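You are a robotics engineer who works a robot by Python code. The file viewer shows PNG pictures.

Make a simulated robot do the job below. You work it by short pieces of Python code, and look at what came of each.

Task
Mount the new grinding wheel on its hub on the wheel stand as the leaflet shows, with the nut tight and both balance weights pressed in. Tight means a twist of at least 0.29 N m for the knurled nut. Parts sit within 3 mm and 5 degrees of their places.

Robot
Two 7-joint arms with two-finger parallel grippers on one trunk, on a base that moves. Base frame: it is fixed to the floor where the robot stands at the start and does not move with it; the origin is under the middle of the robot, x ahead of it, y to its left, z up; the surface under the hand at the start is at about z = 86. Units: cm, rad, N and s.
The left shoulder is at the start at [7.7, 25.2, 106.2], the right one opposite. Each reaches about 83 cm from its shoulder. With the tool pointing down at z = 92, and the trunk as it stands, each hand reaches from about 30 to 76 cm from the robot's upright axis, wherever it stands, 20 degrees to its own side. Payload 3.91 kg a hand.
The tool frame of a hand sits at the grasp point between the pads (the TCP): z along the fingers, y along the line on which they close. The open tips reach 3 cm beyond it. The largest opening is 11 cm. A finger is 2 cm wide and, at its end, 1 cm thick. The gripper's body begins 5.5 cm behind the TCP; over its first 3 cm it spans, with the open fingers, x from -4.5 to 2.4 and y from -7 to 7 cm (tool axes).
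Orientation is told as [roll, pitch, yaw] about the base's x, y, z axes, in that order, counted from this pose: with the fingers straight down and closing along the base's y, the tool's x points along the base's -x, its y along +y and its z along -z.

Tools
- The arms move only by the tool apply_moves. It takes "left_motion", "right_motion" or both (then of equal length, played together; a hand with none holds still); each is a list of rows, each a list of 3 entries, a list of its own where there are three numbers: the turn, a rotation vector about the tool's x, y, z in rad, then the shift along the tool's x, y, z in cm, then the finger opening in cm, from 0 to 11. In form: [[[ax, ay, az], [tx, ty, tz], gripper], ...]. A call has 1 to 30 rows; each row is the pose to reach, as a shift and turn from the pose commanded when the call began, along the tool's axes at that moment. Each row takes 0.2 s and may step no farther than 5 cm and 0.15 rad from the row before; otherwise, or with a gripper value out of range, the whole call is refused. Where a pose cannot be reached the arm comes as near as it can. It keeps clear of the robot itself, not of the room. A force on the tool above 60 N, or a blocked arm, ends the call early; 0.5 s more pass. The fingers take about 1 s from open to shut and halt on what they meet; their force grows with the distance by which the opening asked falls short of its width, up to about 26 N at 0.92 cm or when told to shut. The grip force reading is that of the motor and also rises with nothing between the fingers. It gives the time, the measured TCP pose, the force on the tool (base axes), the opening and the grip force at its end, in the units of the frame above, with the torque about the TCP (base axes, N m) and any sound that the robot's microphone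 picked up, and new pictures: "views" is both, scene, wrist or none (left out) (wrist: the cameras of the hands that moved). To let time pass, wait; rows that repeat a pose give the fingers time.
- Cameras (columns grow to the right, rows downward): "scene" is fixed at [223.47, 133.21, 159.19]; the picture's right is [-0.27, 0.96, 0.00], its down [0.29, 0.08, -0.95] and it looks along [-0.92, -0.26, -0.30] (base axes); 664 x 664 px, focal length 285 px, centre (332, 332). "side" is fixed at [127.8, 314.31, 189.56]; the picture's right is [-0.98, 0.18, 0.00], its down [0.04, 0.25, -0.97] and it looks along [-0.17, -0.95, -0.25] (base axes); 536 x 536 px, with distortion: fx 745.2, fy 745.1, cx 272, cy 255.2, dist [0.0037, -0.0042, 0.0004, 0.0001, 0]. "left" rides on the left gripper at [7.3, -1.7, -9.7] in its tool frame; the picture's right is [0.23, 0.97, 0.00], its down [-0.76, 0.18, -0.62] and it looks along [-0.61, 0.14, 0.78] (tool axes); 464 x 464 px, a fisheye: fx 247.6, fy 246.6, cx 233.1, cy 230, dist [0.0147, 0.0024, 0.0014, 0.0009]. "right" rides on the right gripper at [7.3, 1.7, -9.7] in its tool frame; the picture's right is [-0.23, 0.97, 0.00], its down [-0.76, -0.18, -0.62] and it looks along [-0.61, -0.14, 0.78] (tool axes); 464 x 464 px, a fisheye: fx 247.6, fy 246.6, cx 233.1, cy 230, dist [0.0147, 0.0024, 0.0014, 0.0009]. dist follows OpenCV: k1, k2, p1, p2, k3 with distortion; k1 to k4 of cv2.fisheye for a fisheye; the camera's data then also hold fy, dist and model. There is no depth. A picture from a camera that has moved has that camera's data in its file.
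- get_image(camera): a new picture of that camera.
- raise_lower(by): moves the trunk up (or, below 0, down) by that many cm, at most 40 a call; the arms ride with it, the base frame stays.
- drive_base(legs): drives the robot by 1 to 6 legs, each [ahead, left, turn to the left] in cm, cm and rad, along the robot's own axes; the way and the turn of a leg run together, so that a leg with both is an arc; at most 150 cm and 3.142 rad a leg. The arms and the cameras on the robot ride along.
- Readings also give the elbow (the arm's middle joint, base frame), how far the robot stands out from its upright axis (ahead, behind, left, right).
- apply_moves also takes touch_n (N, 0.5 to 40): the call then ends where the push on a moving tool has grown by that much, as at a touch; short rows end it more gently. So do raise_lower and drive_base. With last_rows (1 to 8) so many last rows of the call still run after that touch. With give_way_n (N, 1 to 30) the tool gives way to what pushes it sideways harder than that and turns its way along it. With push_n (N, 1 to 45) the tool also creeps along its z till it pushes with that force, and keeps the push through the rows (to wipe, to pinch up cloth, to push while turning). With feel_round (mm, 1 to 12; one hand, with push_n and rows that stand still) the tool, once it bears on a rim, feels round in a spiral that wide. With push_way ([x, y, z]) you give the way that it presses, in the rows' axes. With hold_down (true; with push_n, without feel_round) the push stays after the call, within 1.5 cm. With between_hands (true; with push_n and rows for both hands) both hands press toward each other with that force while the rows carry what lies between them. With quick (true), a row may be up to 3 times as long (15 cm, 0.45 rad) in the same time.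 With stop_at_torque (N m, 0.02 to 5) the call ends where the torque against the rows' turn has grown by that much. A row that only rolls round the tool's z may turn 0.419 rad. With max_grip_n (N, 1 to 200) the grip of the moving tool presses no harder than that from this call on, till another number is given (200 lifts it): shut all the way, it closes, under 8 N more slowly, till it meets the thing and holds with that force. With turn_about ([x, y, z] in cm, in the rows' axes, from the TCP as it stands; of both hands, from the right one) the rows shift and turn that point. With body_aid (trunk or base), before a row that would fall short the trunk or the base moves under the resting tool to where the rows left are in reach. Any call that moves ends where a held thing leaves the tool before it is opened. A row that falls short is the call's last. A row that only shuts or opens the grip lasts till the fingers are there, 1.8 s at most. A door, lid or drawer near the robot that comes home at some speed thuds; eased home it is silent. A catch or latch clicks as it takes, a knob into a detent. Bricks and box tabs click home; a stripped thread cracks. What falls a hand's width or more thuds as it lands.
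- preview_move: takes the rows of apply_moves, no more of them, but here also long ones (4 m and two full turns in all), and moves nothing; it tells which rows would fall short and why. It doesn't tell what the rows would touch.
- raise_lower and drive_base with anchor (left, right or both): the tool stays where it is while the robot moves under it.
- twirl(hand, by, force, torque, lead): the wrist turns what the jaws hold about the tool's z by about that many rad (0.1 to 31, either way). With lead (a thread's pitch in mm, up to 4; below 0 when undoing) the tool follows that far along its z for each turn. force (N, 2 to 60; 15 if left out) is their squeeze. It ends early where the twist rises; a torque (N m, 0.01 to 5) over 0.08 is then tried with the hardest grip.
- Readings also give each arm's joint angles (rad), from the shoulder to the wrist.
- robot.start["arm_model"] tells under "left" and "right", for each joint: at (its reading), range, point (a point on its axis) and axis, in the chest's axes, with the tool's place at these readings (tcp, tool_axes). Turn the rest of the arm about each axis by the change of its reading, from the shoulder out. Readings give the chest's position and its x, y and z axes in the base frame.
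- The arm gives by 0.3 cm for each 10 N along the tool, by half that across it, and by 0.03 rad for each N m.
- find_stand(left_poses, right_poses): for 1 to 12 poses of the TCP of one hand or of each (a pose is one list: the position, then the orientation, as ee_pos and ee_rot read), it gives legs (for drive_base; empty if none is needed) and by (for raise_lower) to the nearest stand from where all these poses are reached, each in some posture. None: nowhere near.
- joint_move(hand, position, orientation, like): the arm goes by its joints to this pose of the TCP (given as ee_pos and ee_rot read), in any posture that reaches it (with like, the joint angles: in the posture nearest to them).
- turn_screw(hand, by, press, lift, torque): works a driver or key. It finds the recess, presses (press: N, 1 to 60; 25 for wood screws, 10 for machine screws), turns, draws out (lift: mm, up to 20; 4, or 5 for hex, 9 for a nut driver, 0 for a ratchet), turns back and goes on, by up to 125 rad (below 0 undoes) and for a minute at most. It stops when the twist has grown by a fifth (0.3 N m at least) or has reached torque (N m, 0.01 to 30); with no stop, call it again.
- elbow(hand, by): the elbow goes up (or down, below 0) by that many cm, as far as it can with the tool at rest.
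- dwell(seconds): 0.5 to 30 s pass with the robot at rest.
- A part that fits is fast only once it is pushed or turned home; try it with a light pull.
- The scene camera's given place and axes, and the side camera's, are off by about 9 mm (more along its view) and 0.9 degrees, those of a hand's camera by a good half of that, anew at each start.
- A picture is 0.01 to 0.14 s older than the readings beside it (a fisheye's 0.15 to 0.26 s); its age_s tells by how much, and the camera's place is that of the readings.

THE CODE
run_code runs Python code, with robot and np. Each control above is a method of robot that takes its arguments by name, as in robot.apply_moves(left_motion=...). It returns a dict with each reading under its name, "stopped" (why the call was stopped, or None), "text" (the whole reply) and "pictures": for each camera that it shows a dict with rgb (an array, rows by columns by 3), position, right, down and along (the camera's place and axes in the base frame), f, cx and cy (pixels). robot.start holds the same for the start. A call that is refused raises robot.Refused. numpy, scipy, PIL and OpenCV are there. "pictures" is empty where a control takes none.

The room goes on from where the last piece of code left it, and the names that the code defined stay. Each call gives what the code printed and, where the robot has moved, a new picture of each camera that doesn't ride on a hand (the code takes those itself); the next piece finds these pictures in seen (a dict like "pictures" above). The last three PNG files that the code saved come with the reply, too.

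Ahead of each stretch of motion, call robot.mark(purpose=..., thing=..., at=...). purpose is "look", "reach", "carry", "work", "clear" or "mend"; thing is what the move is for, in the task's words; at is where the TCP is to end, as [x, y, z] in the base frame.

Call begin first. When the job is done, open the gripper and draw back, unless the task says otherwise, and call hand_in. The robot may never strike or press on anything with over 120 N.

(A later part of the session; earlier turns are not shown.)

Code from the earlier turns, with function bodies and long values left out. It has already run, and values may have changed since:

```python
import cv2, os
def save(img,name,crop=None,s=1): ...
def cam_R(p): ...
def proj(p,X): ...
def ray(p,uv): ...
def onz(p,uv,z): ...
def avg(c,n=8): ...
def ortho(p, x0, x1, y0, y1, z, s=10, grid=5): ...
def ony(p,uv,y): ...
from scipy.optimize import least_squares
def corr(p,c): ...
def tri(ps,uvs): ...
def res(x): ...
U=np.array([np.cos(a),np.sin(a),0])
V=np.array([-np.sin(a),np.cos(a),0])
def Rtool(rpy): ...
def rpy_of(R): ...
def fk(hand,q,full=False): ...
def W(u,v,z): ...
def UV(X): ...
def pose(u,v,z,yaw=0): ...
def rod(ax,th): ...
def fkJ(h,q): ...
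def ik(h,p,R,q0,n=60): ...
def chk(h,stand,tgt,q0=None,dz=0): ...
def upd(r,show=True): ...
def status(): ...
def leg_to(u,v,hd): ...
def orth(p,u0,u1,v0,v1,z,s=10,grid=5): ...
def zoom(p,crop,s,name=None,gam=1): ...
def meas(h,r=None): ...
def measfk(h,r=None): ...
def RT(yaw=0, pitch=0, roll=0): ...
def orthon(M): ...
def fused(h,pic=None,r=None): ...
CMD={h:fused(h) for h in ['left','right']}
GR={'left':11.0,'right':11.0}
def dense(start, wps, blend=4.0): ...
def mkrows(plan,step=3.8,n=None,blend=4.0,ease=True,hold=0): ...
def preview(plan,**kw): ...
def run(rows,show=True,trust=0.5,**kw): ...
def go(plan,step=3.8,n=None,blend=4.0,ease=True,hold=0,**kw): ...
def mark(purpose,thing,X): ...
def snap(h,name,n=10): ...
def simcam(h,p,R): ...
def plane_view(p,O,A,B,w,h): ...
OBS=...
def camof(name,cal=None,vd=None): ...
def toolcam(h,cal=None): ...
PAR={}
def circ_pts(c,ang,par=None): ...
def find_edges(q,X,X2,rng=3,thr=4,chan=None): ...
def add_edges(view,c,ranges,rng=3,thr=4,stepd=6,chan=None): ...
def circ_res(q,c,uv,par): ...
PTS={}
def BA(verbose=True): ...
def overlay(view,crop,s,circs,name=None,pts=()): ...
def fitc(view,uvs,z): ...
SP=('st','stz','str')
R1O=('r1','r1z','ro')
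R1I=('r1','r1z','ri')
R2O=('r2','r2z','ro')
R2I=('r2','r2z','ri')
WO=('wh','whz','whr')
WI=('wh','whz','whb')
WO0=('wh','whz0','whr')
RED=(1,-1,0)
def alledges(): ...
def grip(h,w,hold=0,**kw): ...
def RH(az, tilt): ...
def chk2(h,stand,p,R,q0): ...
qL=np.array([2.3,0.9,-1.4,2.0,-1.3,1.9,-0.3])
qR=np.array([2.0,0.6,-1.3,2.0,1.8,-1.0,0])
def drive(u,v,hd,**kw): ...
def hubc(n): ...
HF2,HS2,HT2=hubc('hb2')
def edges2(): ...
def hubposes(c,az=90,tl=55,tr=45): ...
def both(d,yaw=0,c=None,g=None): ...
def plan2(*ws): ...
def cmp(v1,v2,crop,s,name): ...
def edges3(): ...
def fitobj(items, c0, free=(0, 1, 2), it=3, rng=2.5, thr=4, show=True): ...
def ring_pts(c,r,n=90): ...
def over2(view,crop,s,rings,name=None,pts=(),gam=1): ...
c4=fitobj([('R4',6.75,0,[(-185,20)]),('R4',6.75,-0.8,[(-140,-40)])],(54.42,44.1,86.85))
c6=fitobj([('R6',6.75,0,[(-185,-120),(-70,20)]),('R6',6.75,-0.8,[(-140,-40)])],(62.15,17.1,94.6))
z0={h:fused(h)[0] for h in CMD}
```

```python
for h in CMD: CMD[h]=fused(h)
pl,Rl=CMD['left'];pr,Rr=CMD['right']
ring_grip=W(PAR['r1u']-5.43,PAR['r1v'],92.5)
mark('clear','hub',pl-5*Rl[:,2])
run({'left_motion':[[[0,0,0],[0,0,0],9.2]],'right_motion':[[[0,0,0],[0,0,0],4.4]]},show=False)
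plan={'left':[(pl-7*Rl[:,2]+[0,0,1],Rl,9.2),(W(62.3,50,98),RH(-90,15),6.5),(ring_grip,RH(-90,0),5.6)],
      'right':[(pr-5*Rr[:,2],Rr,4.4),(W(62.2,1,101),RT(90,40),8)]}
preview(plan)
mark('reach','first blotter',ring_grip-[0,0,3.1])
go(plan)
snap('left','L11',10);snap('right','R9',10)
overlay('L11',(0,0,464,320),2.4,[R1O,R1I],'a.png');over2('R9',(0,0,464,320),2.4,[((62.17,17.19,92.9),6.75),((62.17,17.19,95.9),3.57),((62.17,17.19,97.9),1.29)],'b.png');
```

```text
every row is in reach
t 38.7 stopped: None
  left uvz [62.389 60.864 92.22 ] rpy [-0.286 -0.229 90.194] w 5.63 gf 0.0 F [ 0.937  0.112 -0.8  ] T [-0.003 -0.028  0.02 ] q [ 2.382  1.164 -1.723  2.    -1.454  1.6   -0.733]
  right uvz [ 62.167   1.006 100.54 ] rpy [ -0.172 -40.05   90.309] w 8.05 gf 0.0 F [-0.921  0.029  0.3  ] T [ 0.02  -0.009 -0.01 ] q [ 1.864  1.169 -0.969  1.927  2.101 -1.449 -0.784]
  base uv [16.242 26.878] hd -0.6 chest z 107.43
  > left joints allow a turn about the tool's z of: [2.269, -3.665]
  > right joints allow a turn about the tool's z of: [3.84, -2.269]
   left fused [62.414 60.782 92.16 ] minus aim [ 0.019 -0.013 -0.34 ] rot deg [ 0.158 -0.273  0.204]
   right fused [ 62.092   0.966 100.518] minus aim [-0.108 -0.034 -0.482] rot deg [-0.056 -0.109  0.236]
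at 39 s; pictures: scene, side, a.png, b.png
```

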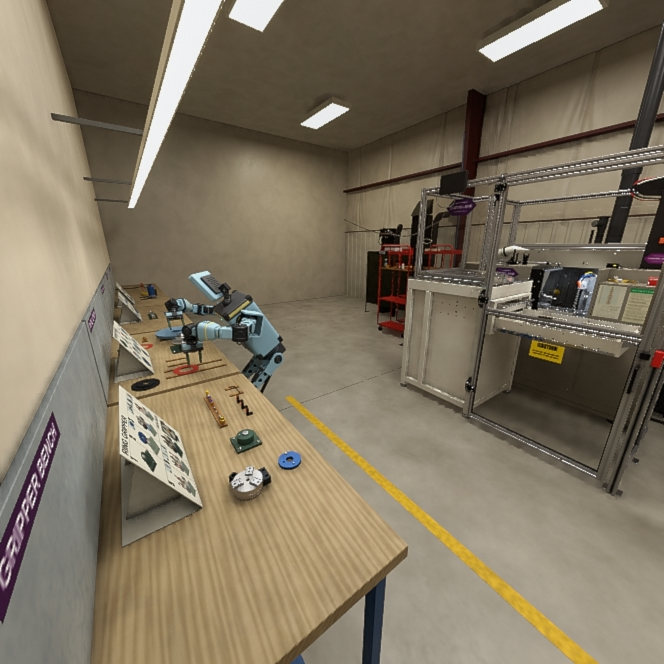

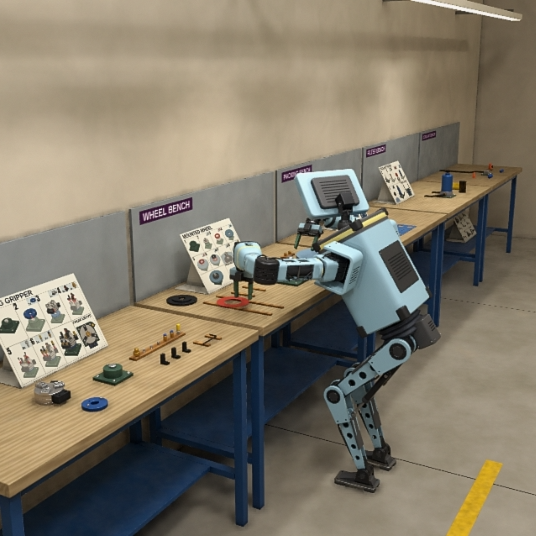

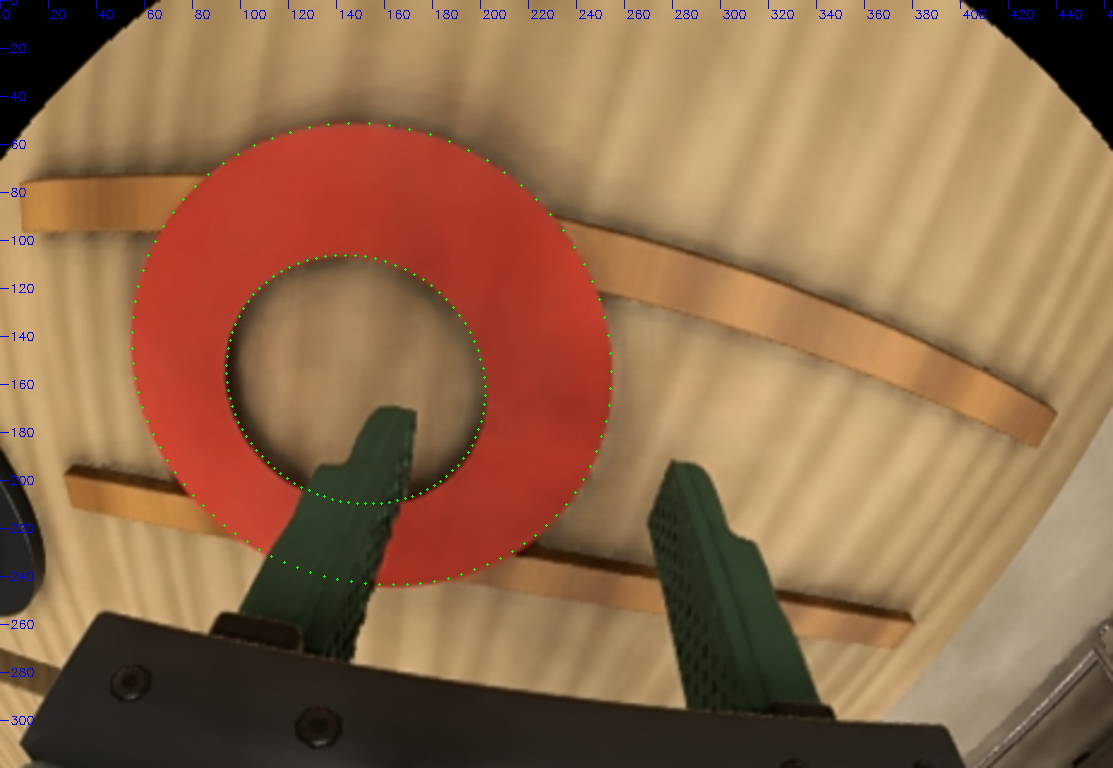

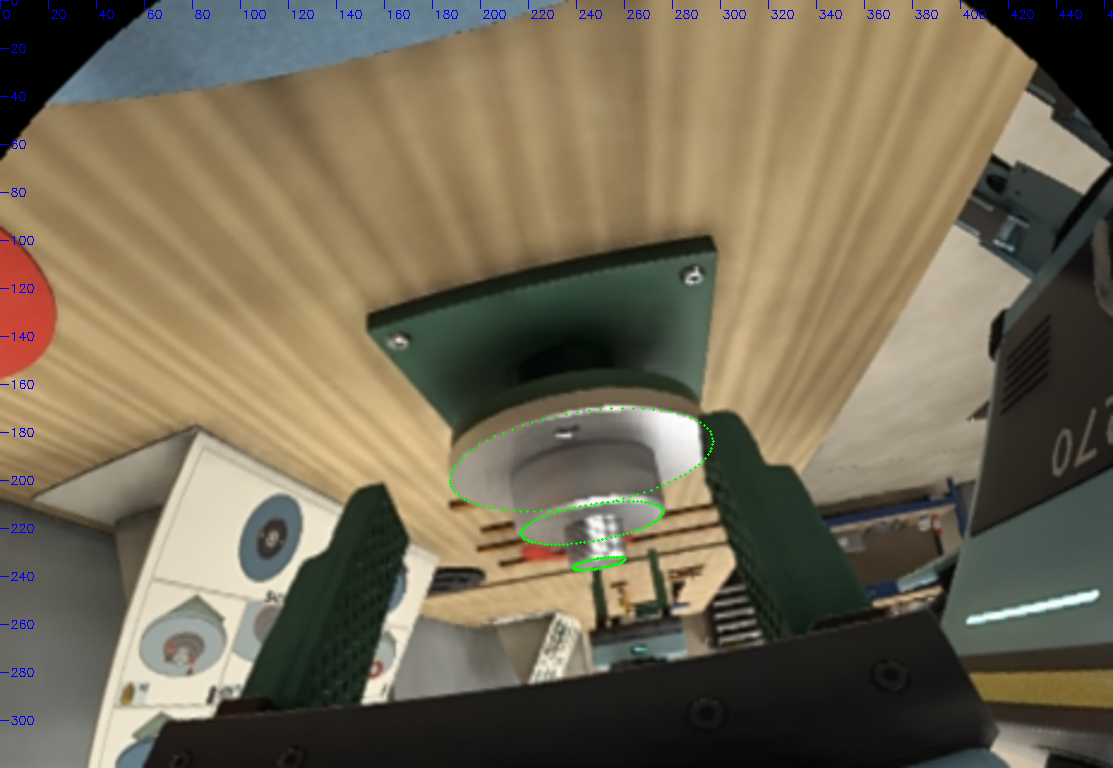

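```python
for h in CMD: CMD[h]=fused(h)
c=fitobj([('L11',7.18,0,[(-270,-20),(-20,20)],RED),('L11',3.82,0,[(-240,60)],RED)],(PAR['r1u'],PAR['r1v'],PAR['r1z']))
gp=W(c[0]-5.43,c[1],c[2]+2.56)
mark('reach','first blotter',gp)
go({'left':[(gp,RH(-90,0),4.6)]},step=1.6)
grip('left',0,max_grip_n=9)
snap('left','L12',10)
overlay('L12',(0,0,464,320),2.4,[R1O,R1I],'a.png');
```

```text
fit [67.779 60.797 86.929] n 146 med res 0.11
t 40.3 stopped: None
  left uvz [62.248 60.737 89.6  ] rpy [-0.057  0.229 90.252] w 4.62 gf 0.1 F [ 0.813 -0.373  0.2  ] T [ 0.006 -0.008  0.04 ] q [ 2.34   1.169 -1.761  2.009 -1.492  1.536 -0.733]
  right uvz [ 62.169   1.02  100.54 ] rpy [ -0.172 -40.05   90.309] w 8.05 gf 0.0 F [-0.672  0.358  0.4  ] T [ 0.028 -0.003  0.   ] q [ 1.859  1.169 -0.972  1.927  2.1   -1.445 -0.787]
  base uv [16.242 26.878] hd -0.6 chest z 107.65
  > left joints allow a turn about the tool's z of: [2.269, -3.665]
   left fused [62.262 60.775 89.556] minus aim [-0.087 -0.022  0.068] rot deg [-0.279 -0.05   0.206]
t 41.7 stopped: None
  left uvz [62.248 60.737 89.6  ] rpy [-0.057  0.229 90.252] w 3.4 gf 7.4 F [-0.127  0.796  0.   ] T [-0.023 -0.019  0.03 ] q [ 2.339  1.169 -1.761  2.009 -1.492  1.536 -0.733]
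  right uvz [ 62.169   1.02  100.54 ] rpy [ -0.172 -40.05   90.309] w 8.05 gf 0.0 F [-0.047  0.219 -0.2  ] T [-0.019  0.023  0.02 ] q [ 1.859  1.169 -0.972  1.927  2.1   -1.445 -0.787]
  base uv [16.242 26.878] hd -0.6 chest z 107.65
  > left joints allow a turn about the tool's z of: [2.269, -3.665]
   left fused [62.258 60.777 89.54 ] minus aim [-0.047 -0.009  0.018] rot deg [-0.14  -0.006  0.099]
at 42 s; pictures: scene, side, a.png
```

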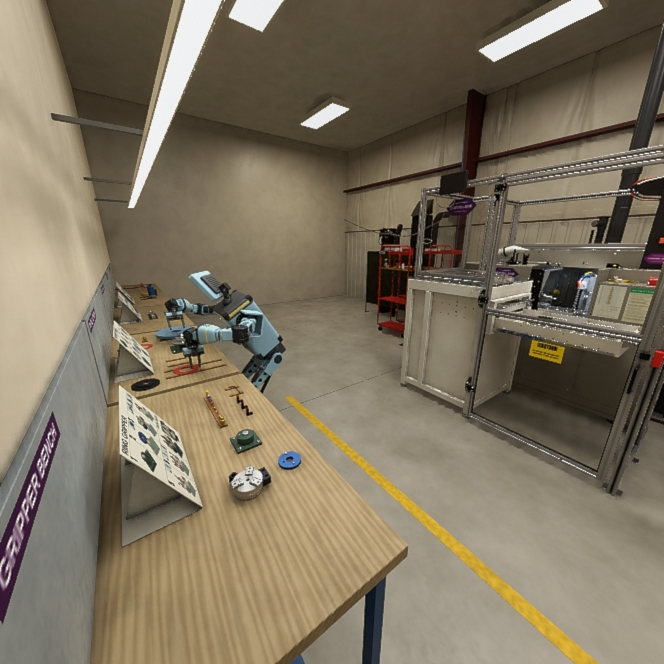

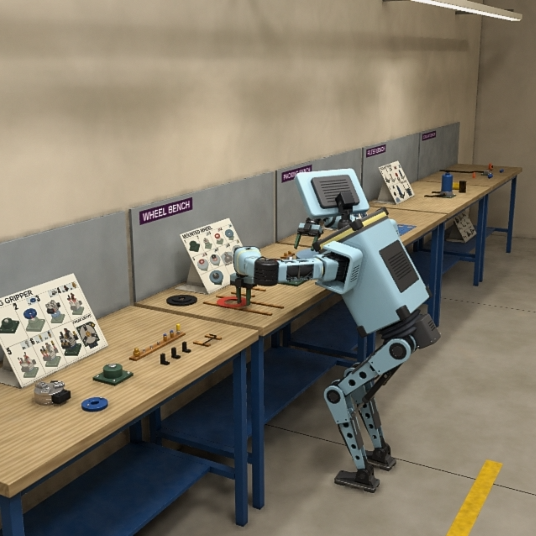

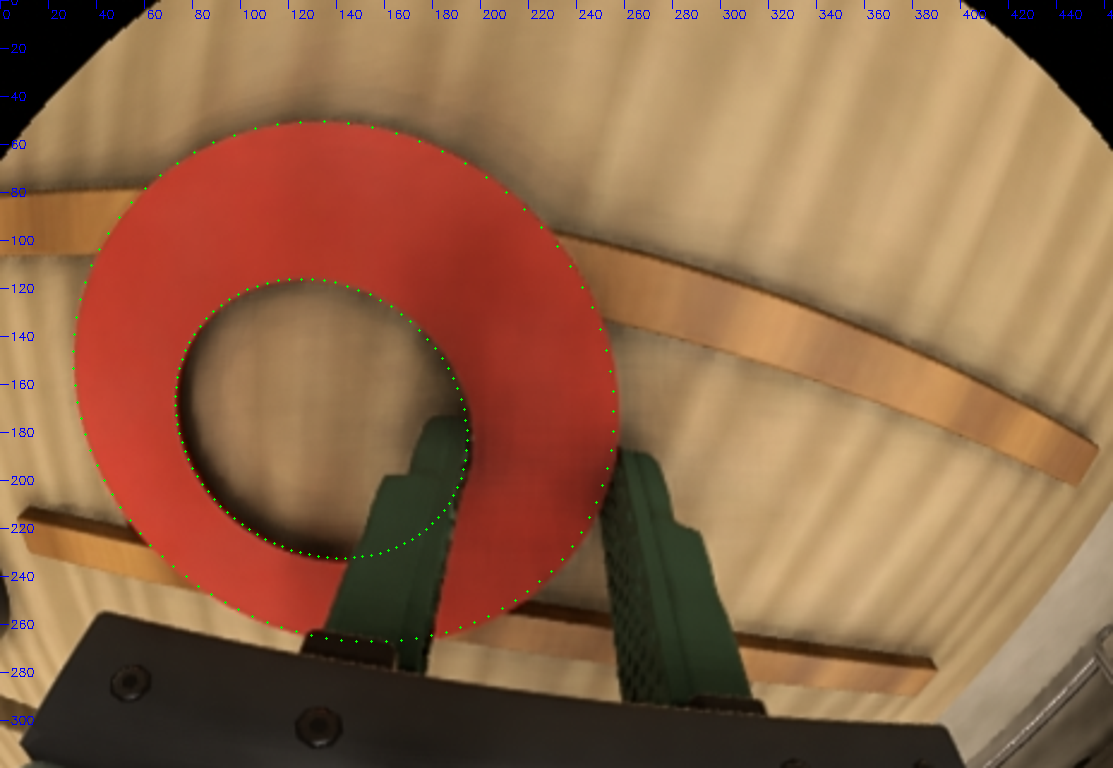

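```python
c=fitobj([('L12',7.18,0,[(-170,40)],RED),('L12',3.82,0,[(-150,60)],RED)],(PAR['r1u'],PAR['r1v'],86.88))
pl,Rl=fused('left');off=UV(pl)-c;print('tcp - ring',off)
HC=np.array([62.17,17.19])
tg=W(HC[0]+off[0],HC[1]+off[1],99.7)
mark('carry','first blotter',tg-[0,0,0.7])
plan={'left':[(pl+[0,0,6],Rl,0),(W(58.5,36,102.3),Rl,0),(tg+[0,0,2.6],Rl,0),(tg,Rl,0)]}
preview(plan)
go(plan)
snap('left','L13',10);snap('right','R10',10)
HUB=[((62.17,17.19,92.9),6.75),((62.17,17.19,95.9),3.57),((62.17,17.19,97.9),1.29)]
cr=UV(fused('left')[0])-off
over2('L13',(0,20,300,300),4,HUB+[(cr,7.18),(cr,3.82)],'a.png');over2('R10',(160,140,320,270),7,HUB+[(cr,7.18),(cr,3.82)],'b.png');
```

```text
fit [67.699 60.777 86.926] n 106 med res 0.11
tcp - ring [-5.441  0.     2.614]
every row is in reach
t 45.3 stopped: None
  left uvz [56.686 17.271 99.53 ] rpy [-0.057  0.229 90.252] w 3.4 gf 7.8 F [-0.33   0.889 -0.4  ] T [0.023 0.019 0.03 ] q [ 2.531 -0.026 -1.614  1.58  -1.171  1.513  0.023]
  right uvz [ 62.178   1.041 100.55 ] rpy [ -0.172 -40.05   90.309] w 8.05 gf 0.1 F [ 0.578  0.08  -0.3  ] T [ 0.009 -0.044 -0.02 ] q [ 1.888  1.175 -0.995  1.925  2.11  -1.442 -0.787]
  base uv [16.242 26.878] hd -0.6 chest z 107.35
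  > left joints allow a turn about the tool's z of: [2.967, -2.967]
   left fused [56.7   17.287 99.551] minus aim [-0.029  0.097 -0.149] rot deg [0.024 0.054 0.028]
at 45 s; pictures: scene, side, a.png, b.png
```

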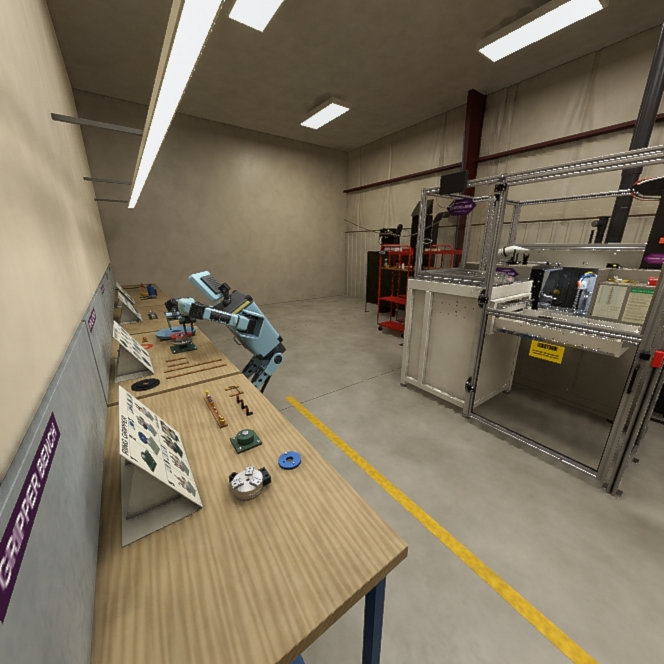

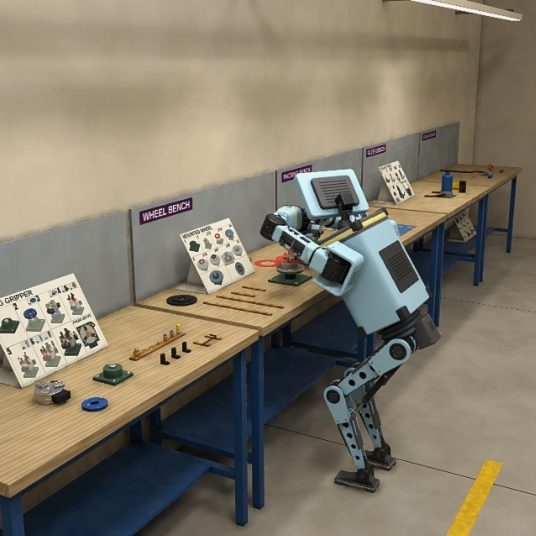

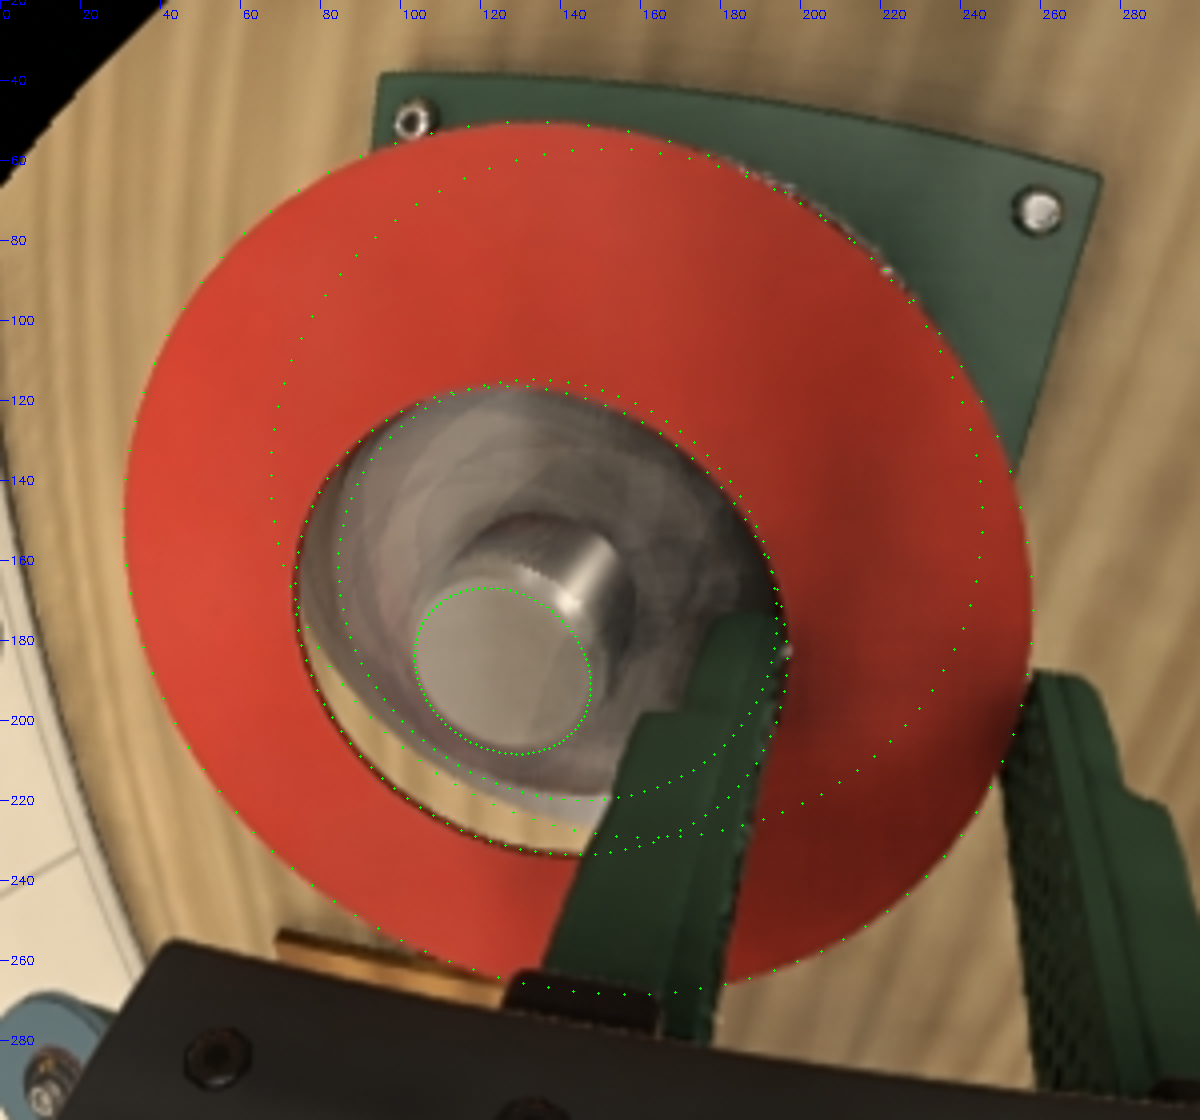

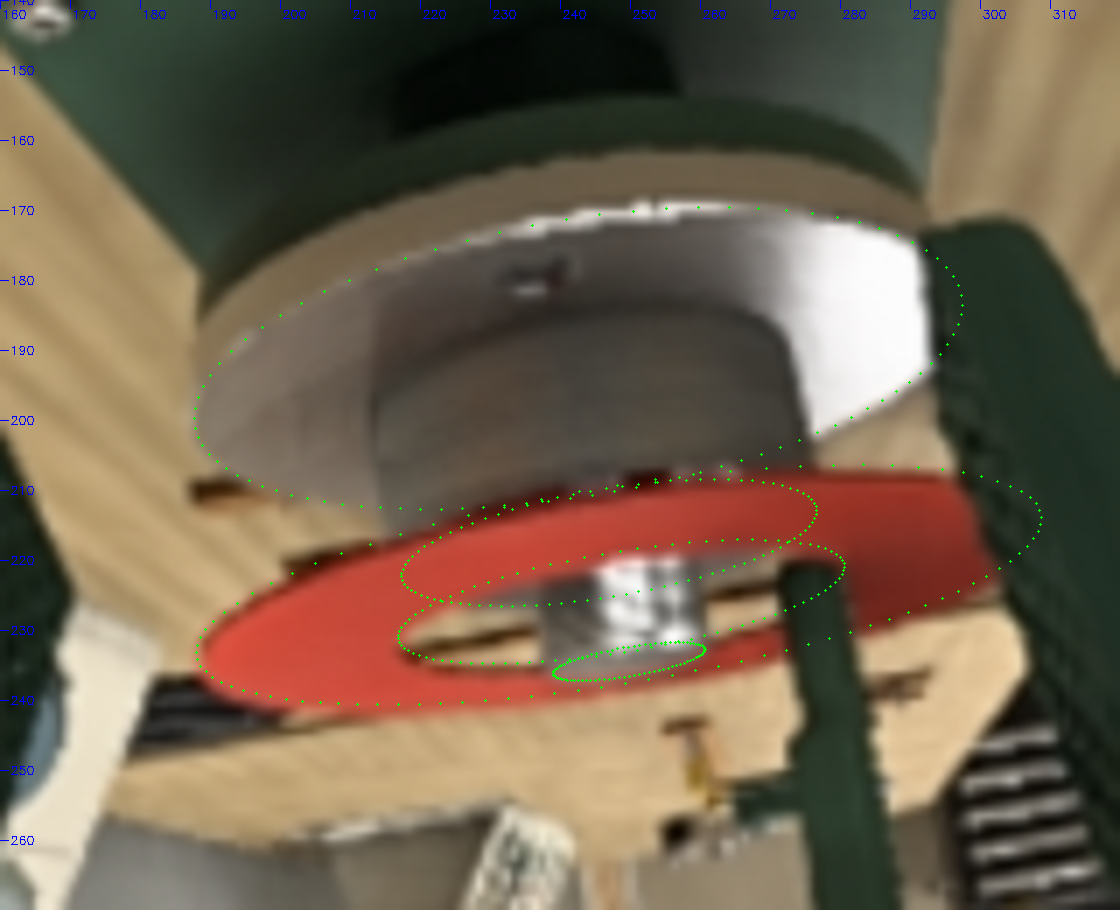

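```python
ch=fitobj([('L13',1.29,5.0,[(0,360)]),('L13',3.66,2.9,[(30,100)])],(62.17,17.15,92.9),free=(0,1),thr=2)
ch2=fitobj([('L13',1.29,5.0,[(0,360)])],(62.17,17.15,92.9),free=(0,1,2),thr=2)
cr_=fitobj([('L13',7.18,0,[(-170,40)],RED),('L13',3.82,0,[(-150,60)],RED)],cr)
print(ch[:2]-cr_[:2],ch2[:2]-cr_[:2])
print(UV(onz(camof('L13'),[(103.3,50.3),(259.6,72.8)],87.37)),UV(PTS['S4']),UV(PTS['S1']))
```

```text
fit [62.182 17.059 92.9  ] n 106 med res 0.12
fit [62.17  17.041 92.924] n 88 med res 0.1
fit [62.138 17.291 96.946] n 106 med res 0.13
[ 0.044 -0.232] [ 0.032 -0.25 ]
[[68.924 10.201 87.37 ]
 [55.404 10.281 87.37 ]] [69.12  10.355 87.066] [55.287 10.445 87.361]
at 45 s; pictures: none, as the robot has not moved
```

```python
def rel(h,d,R=None,g=None):
    return (CMD[h][0]+W(*d),CMD[h][1] if R is None else R,GR[h] if g is None else g)
go({'left':[rel('left',(0.04,-0.22,-0.3)),rel('left',(0.04,-0.22,-0.62))]},n=3,ease=False,blend=0.2,touch_n=2.5)
snap('left','L14',10)
cr=UV(fused('left')[0])-off
ch=fitobj([('L14',1.29,5.0,[(0,360)])],(62.17,17.1,92.9),free=(0,1,2),thr=2)
cr_=fitobj([('L14',7.18,0,[(-170,40)],RED),('L14',3.82,0,[(-150,60)],RED)],cr)
print(ch[:2]-cr_[:2])
over2('L14',(50,90,220,260),6,[(ch+[0,0,3],3.57),(ch+[0,0,5],1.29),(cr_,3.82)],'a.png');
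```

```text
t 46.2 stopped: None
  left uvz [56.693 17.071 99.03 ] rpy [-0.057  0.229 90.252] w 3.4 gf 7.5 F [0.012 1.421 0.9  ] T [0.048 0.052 0.03 ] q [ 2.522 -0.035 -1.621  1.574 -1.182  1.504  0.023]
  right uvz [ 62.163   1.028 100.55 ] rpy [ -0.172 -40.05   90.309] w 8.05 gf 0.0 F [-0.657  0.498  0.3  ] T [-0.008 -0.006  0.03 ] q [ 1.888  1.175 -0.995  1.925  2.11  -1.442 -0.787]
  base uv [16.242 26.878] hd -0.6 chest z 107.35
  > left joints allow a turn about the tool's z of: [2.967, -3.142]
   left fused [56.752 17.068 98.979] minus aim [-0.003  0.049 -0.027] rot deg [-0.03  -0.08  -0.026]
fit [62.125 17.186 92.927] n 89 med res 0.09
fit [62.196 17.067 96.391] n 106 med res 0.11
[-0.071  0.119]
at 46 s; pictures: scene, side, a.png
```

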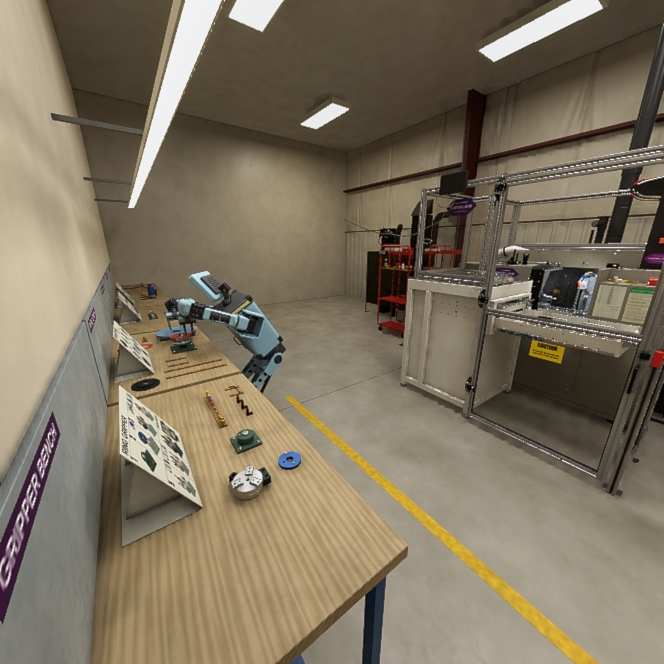

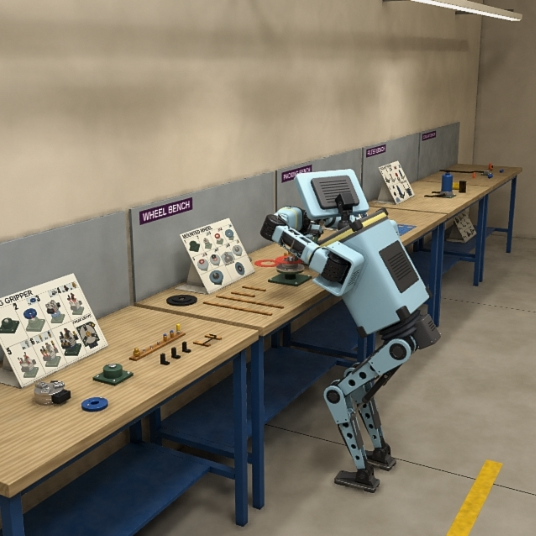

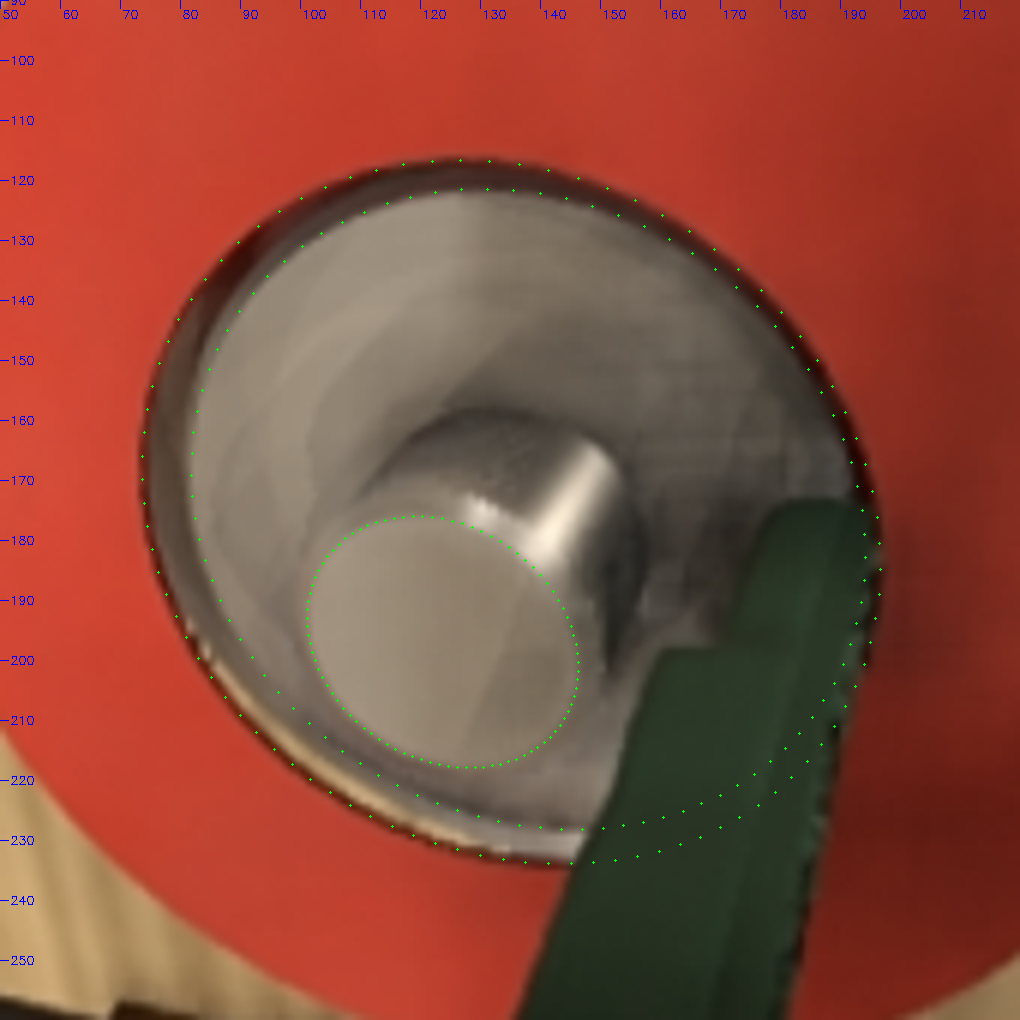

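```python
Rs=CMD['left'][1]; d=[float(x) for x in Rs.T@W(-0.05,0.08,-0.03)]
run({'left_motion':[[[0,0,0],d,0],[[0,0,0],d,0],[[0,0,0],d,4.3],[[0,0,0],d,4.3]]})
snap('left','L15',8);snap('right','R11',8)
HUB=[((62.17,17.17,92.9),6.75),((62.17,17.17,95.9),3.57),((62.17,17.17,97.9),1.29)]
over2('L15',(0,20,300,300),3.5,[((62.17,17.17,93.1),7.18)],'a.png');over2('R11',(160,140,320,270),7,[((62.17,17.17,93.1),7.18)],'b.png');
```

```text
t 47.3 stopped: None
  left uvz [56.634 17.049 99.07 ] rpy [-0.057  0.229 90.252] w 4.29 gf 0.1 F [-0.701 -0.564  1.4  ] T [ 0.009  0.02  -0.03 ] q [ 2.524 -0.033 -1.621  1.58  -1.182  1.504  0.026]
  right uvz [ 62.169   1.02  100.54 ] rpy [ -0.172 -40.05   90.309] w 8.05 gf 0.0 F [-0.296 -0.11   0.4  ] T [ 0.006 -0.008 -0.02 ] q [ 1.888  1.175 -0.995  1.925  2.11  -1.442 -0.787]
  base uv [16.242 26.878] hd -0.6 chest z 107.35
  > left joints allow a turn about the tool's z of: [2.967, -3.142]
   left fused [56.657 17.071 99.02 ] minus aim [-0.047 -0.052  0.057] rot deg [ 0.028 -0.044 -0.007]
at 47 s; pictures: scene, side, a.png, b.png
```

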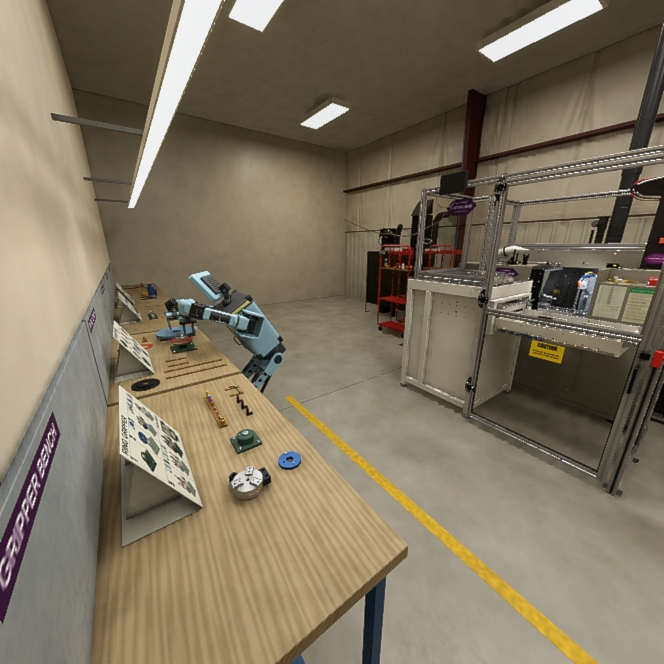

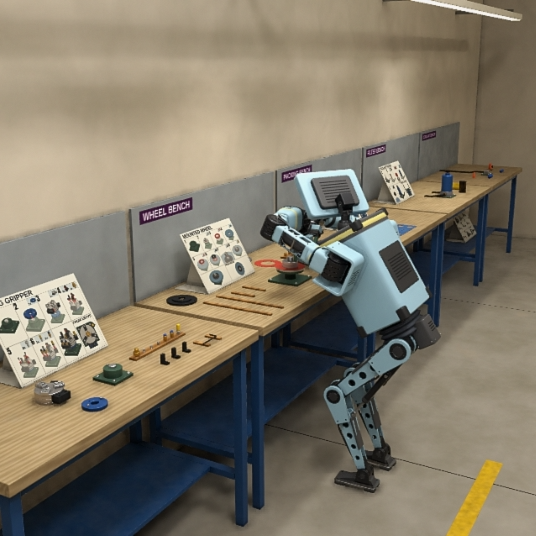

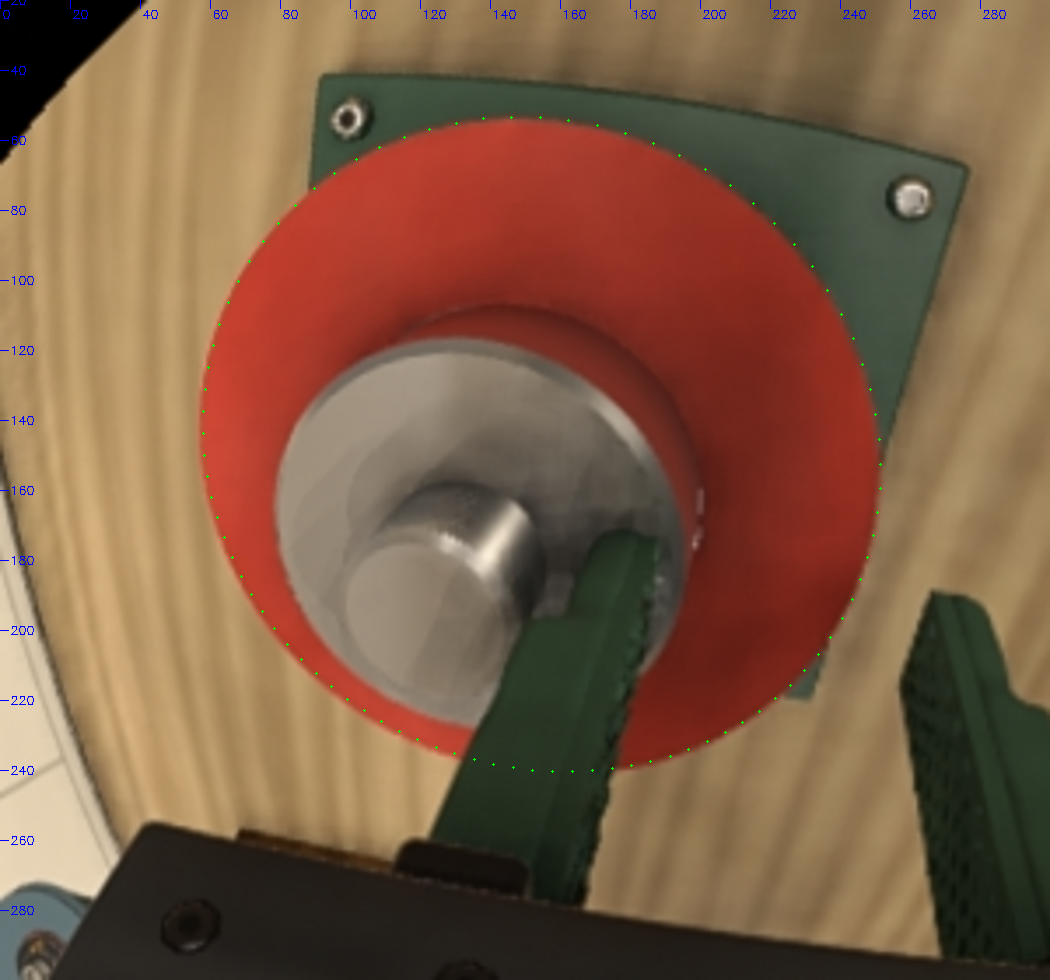

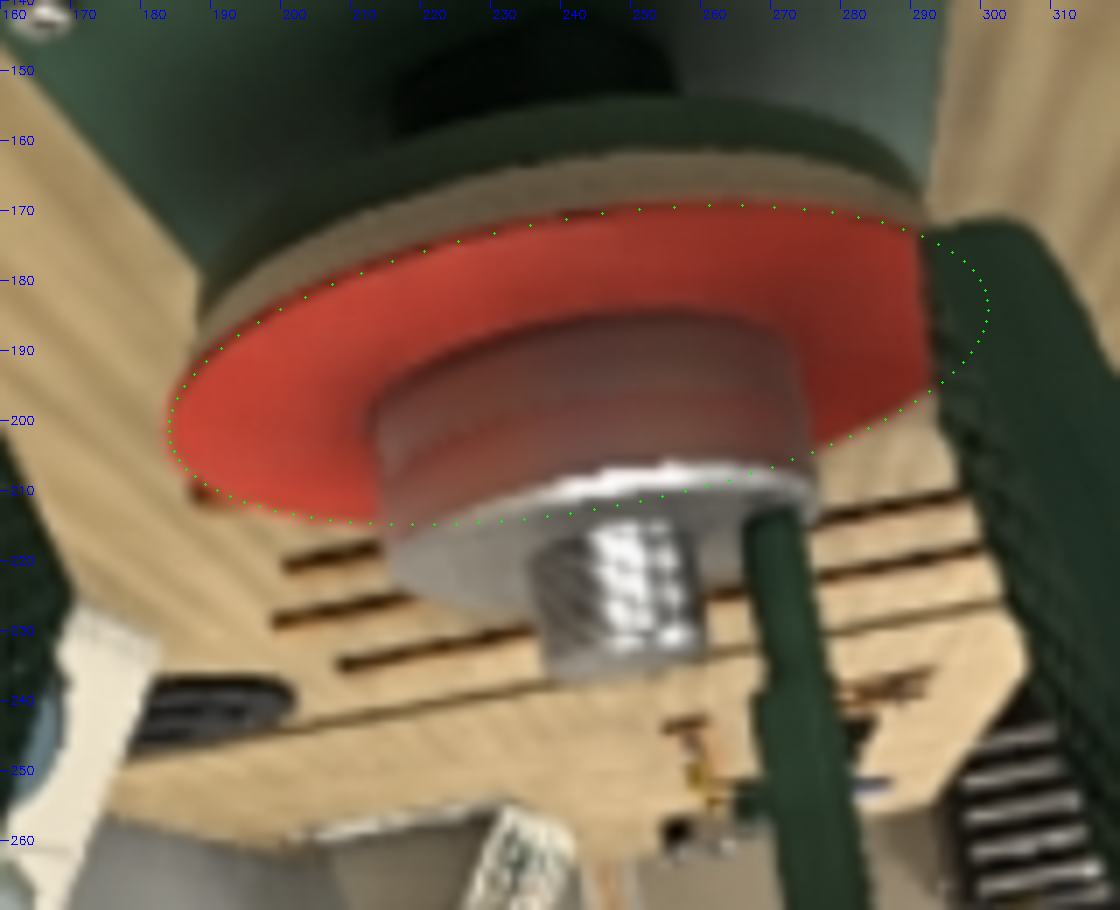

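```python
print('rails',UV(onz(camof('R1'),[(371.3,48),(381,48)],88.45)),UV(onz(camof('R1'),[(371.3,48)],85.92)),UV(onz(camof('L1'),[(41,175.5)],85.92)),UV(onz(camof('L10'),[(163,46)],85.92)))
WC=np.array([PAR['whu'],PAR['whv']]);print(WC,PAR['whz'],PAR['whz0'])
BETA=35;WO_=8.0;LL=1.3
def wheelposes(cu,cv_,zb,gap=0.0,L_=LL):
    b=np.radians(BETA);rr=np.sqrt(15.0**2-(WO_/2)**2)+gap
    out={}
    for h,sg,R in [('left',1,RH(-90,BETA)),('right',-1,RT(90,BETA))]:
        con=W(cu,cv_+sg*rr,zb);n=-sg*V*np.cos(b)+np.array([0,0,np.sin(b)])
        out[h]=(con-0.98*n-(3-L_)*R[:,2],R)
    return out
for st in [(20,5,0),(18,3,0)]:
    print(st)
    for c in [(*WC,88.45),(*WC,99.5),(62.17,17.17,99.5),(62.17,17.17,93.1)]:
        wp=wheelposes(*c)
        for h,q0 in [('left',qL),('right',qR)]:
            q,e,mg,el=chk2(h,st,*wp[h],q0);print('  ',h,np.round(UV(wp[h][0]),1),'err %.1f mg %.2f'%(e,mg),np.round(q,2),np.round(el))
    for nm,p_,R in [('ring2',W(86.7,-10.25,89),RT(0,0)),('ring2 place',W(62.2,11.75,102),RT(0,0)),('ring2 45',W(82.9,-8.7,89),RT(-45,0)),('pl45',W(58.3,13.3,102),RT(-45,0)),('ring2 90',W(81.3,-4.8,89),RT(90,0)),('pl90',W(56.7,17.2,102),RT(90,0))]:
        q,e,mg,el=chk2('right',st,p_,R,qR+[0,0,0,0,0,-.5,.8]);print('  ',nm,'err %.1f mg %.2f'%(e,mg),np.round(q,2),np.round(el))
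```

```text
rails [[ 48.01  -29.347  88.45 ]
 [ 47.982 -27.985  88.45 ]] [[ 47.979 -27.922  85.92 ]] [[ 73.861 -11.871  85.92 ]] [[ 74.144 -12.06   85.92 ]]
[ 60.989 -19.817] 90.40062275537716 88.503228970692
(20, 5, 0)
   left [61.  -3.6 89.3] err 0.0 mg 0.54 [ 2.01  0.33 -1.48  1.97 -1.7   1.05  0.07] [ 40.  33. 102.]
   right [ 61.  -36.1  89.3] err 0.0 mg 0.64 [ 1.73  1.57 -1.21  1.88  2.15 -1.37 -1.33] [ 11. -58. 106.]
   left [ 61.   -3.6 100.3] err 0.0 mg 0.59 [ 2.21  0.31 -1.35  1.92 -1.46  1.17  0.08] [ 40.  32. 109.]
   right [ 61.  -36.1 100.3] err 0.0 mg 0.37 [ 1.94  1.52 -1.07  1.83  2.22 -1.64 -1.14] [ 12. -58. 107.]
   left [ 62.2  33.4 100.3] err 0.0 mg 0.47 [ 2.12  1.33 -1.24  2.05 -0.98  1.43 -0.8 ] [ 18.  57. 107.]
   right [ 62.2   0.9 100.3] err 0.0 mg 0.42 [ 2.15  0.68 -1.27  2.09  1.82 -1.22 -0.14] [ 35. -44. 108.]
   left [62.2 33.4 93.9] err 0.0 mg 0.42 [ 1.98  1.36 -1.3   2.09 -1.07  1.29 -0.88] [ 17.  57. 106.]
   right [62.2  0.9 93.9] err 0.0 mg 0.38 [ 2.05  0.71 -1.36  2.14  1.69 -1.13 -0.16] [ 35. -45. 104.]
   ring2 err 0.0 mg 0.45 [ 2.21  0.28 -1.66  0.93  1.67 -1.55  0.65] [ 40. -31. 108.]
   ring2 place err 0.0 mg 0.41 [ 2.53  0.05 -1.56  1.58  1.97 -1.59  1.54] [ 38. -24. 119.]
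   ring2 45 err 0.0 mg 0.48 [ 2.23  0.36 -1.69  1.19  1.68 -1.53  1.61] [ 40. -34. 109.]
   pl45 err 0.0 mg 0.41 [ 2.55  0.01 -1.53  1.66  1.99 -1.58  2.44] [ 38. -23. 120.]
   ring2 90 err 0.0 mg 0.47 [ 2.22  0.31 -1.66  1.23  1.67 -1.54 -0.65] [ 40. -32. 109.]
   pl90 err 0.0 mg 0.29 [ 2.54 -0.11 -1.51  1.57  1.98 -1.58  0.12] [ 38. -19. 119.]
(18, 3, 0)
   left [61.  -3.6 89.3] err 0.0 mg 0.57 [ 1.99  0.38 -1.46  1.95 -1.66  1.06 -0.02] [ 39.  35. 102.]
   right [ 61.  -36.1  89.3] err 0.0 mg 0.65 [ 1.75  1.49 -1.2   1.86  2.12 -1.36 -1.27] [ 13. -58. 105.]
   left [ 61.   -3.6 100.3] err 0.0 mg 0.61 [ 2.19  0.36 -1.33  1.9  -1.43  1.19 -0.01] [ 40.  34. 109.]
   right [ 61.  -36.1 100.3] err 0.0 mg 0.39 [ 1.99  1.44 -1.11  1.81  2.19 -1.62 -1.09] [ 15. -58. 106.]
   left [ 62.2  33.4 100.3] err 0.0 mg 0.54 [ 2.13  1.31 -1.26  1.95 -0.98  1.47 -0.88] [ 19.  57. 107.]
   right [ 62.2   0.9 100.3] err 0.0 mg 0.51 [ 2.16  0.61 -1.29  2.    1.81 -1.22 -0.16] [ 37. -42. 108.]
   left [62.2 33.4 93.9] err 0.0 mg 0.53 [ 1.99  1.35 -1.31  1.99 -1.05  1.34 -0.96] [ 18.  57. 105.]
   right [62.2  0.9 93.9] err 0.0 mg 0.47 [ 2.05  0.63 -1.37  2.04  1.68 -1.13 -0.18] [ 36. -42. 104.]
   ring2 err 0.0 mg 0.43 [ 2.19  0.14 -1.64  0.7   1.65 -1.57  0.56] [ 41. -27. 108.]
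   ring2 place err 0.0 mg 0.38 [ 2.53 -0.02 -1.58  1.44  1.97 -1.6   1.47] [ 38. -21. 119.]
   ring2 45 err 0.0 mg 0.47 [ 2.22  0.25 -1.68  1.02  1.69 -1.54  1.54] [ 41. -31. 109.]
   pl45 err 0.0 mg 0.35 [ 2.54 -0.05 -1.55  1.53  1.98 -1.59  2.37] [ 38. -20. 119.]
   ring2 90 err 0.0 mg 0.46 [ 2.21  0.2  -1.65  1.06  1.67 -1.55 -0.72] [ 41. -29. 108.]
   pl90 err 0.0 mg 0.23 [ 2.55 -0.17 -1.53  1.43  1.98 -1.59  0.04] [ 37. -17. 119.]
at 47 s; pictures: none, as the robot has not moved
```

```python
CMD['left']=fused('left')
pl,Rl=CMD['left']
mark('clear','first blotter',pl+W(-1,0,3.6))
go({'left':[(pl+[0,0,2.6],Rl,4.3),(pl+W(-1,-0.5,3.6),RH(-90,8),5.5)]},max_grip_n=200,show=False)
wp=wheelposes(*WC,88.44,gap=1.6)
mark('reach','grinding wheel',wp['left'][0])
drive(20,5,0)
plan={'left':[(wp['left'][0]+W(0,0.5,5),wp['left'][1],8),(wp['left'][0]+[0,0,0.8],wp['left'][1],8)],
      'right':[(wp['right'][0]+W(0,-0.5,7),wp['right'][1],8),(wp['right'][0]+[0,0,0.8],wp['right'][1],8)]}
preview(plan)
go(plan,step=3.2)
snap('left','L16',10);snap('right','R12',10)
overlay('L16',(0,0,464,320),2.4,[WO,WO0,WI],'a.png');overlay('R12',(0,0,464,320),2.4,[WO,WO0,WI],'b.png');
```

```text
t 51.3 stopped: None
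  left uvz [ 59.701  -5.39  102.61 ] rpy [ 0.115  7.792 90.653] w 5.55 gf 0.1 F [ 0.017 -0.5    0.3  ] T [0.009 0.02  0.03 ] q [ 2.553  0.024 -1.548  1.625 -1.152  1.443  0.044]
  right uvz [ 66.244 -20.789 100.47 ] rpy [ -0.057 -40.05   90.653] w 8.05 gf 0.0 F [ 0.533 -0.983 -0.3  ] T [0.014 0.063 0.02 ] q [ 1.89   1.175 -0.993  1.925  2.11  -1.443 -0.785]
  base uv [19.966  4.851] hd 0.5 chest z 107.34
every row is in reach
t 53.9 stopped: None
  left uvz [60.741 -1.847 90.13 ] rpy [-0.    34.893 89.736] w 7.94 gf 0.1 F [-0.483 -0.517  0.1  ] T [-0.028  0.003 -0.03 ] q [ 2.204  0.377 -1.66   2.011 -1.574  0.878  0.065]
  right uvz [ 60.721 -37.714  89.97 ] rpy [  0.057 -35.237  90.252] w 8.05 gf 0.0 F [-0.015 -0.141 -0.1  ] T [-0.02   0.009  0.   ] q [ 1.585  1.588 -1.051  1.841  2.175 -1.4   -1.377]
  base uv [19.961  4.873] hd 0.5 chest z 107.18
  > left joints allow a turn about the tool's z of: [2.967, -2.967]
  > right joints allow a turn about the tool's z of: [4.363, -1.571]
   left fused [60.784 -1.859 90.058] minus aim [-0.205  0.123 -0.012] rot deg [ 0.124  0.033 -0.222]
   right fused [ 60.8   -37.69   89.942] minus aim [-0.189 -0.038 -0.128] rot deg [0.218 0.078 0.233]
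at 54 s; pictures: scene, side, a.png, b.png
```

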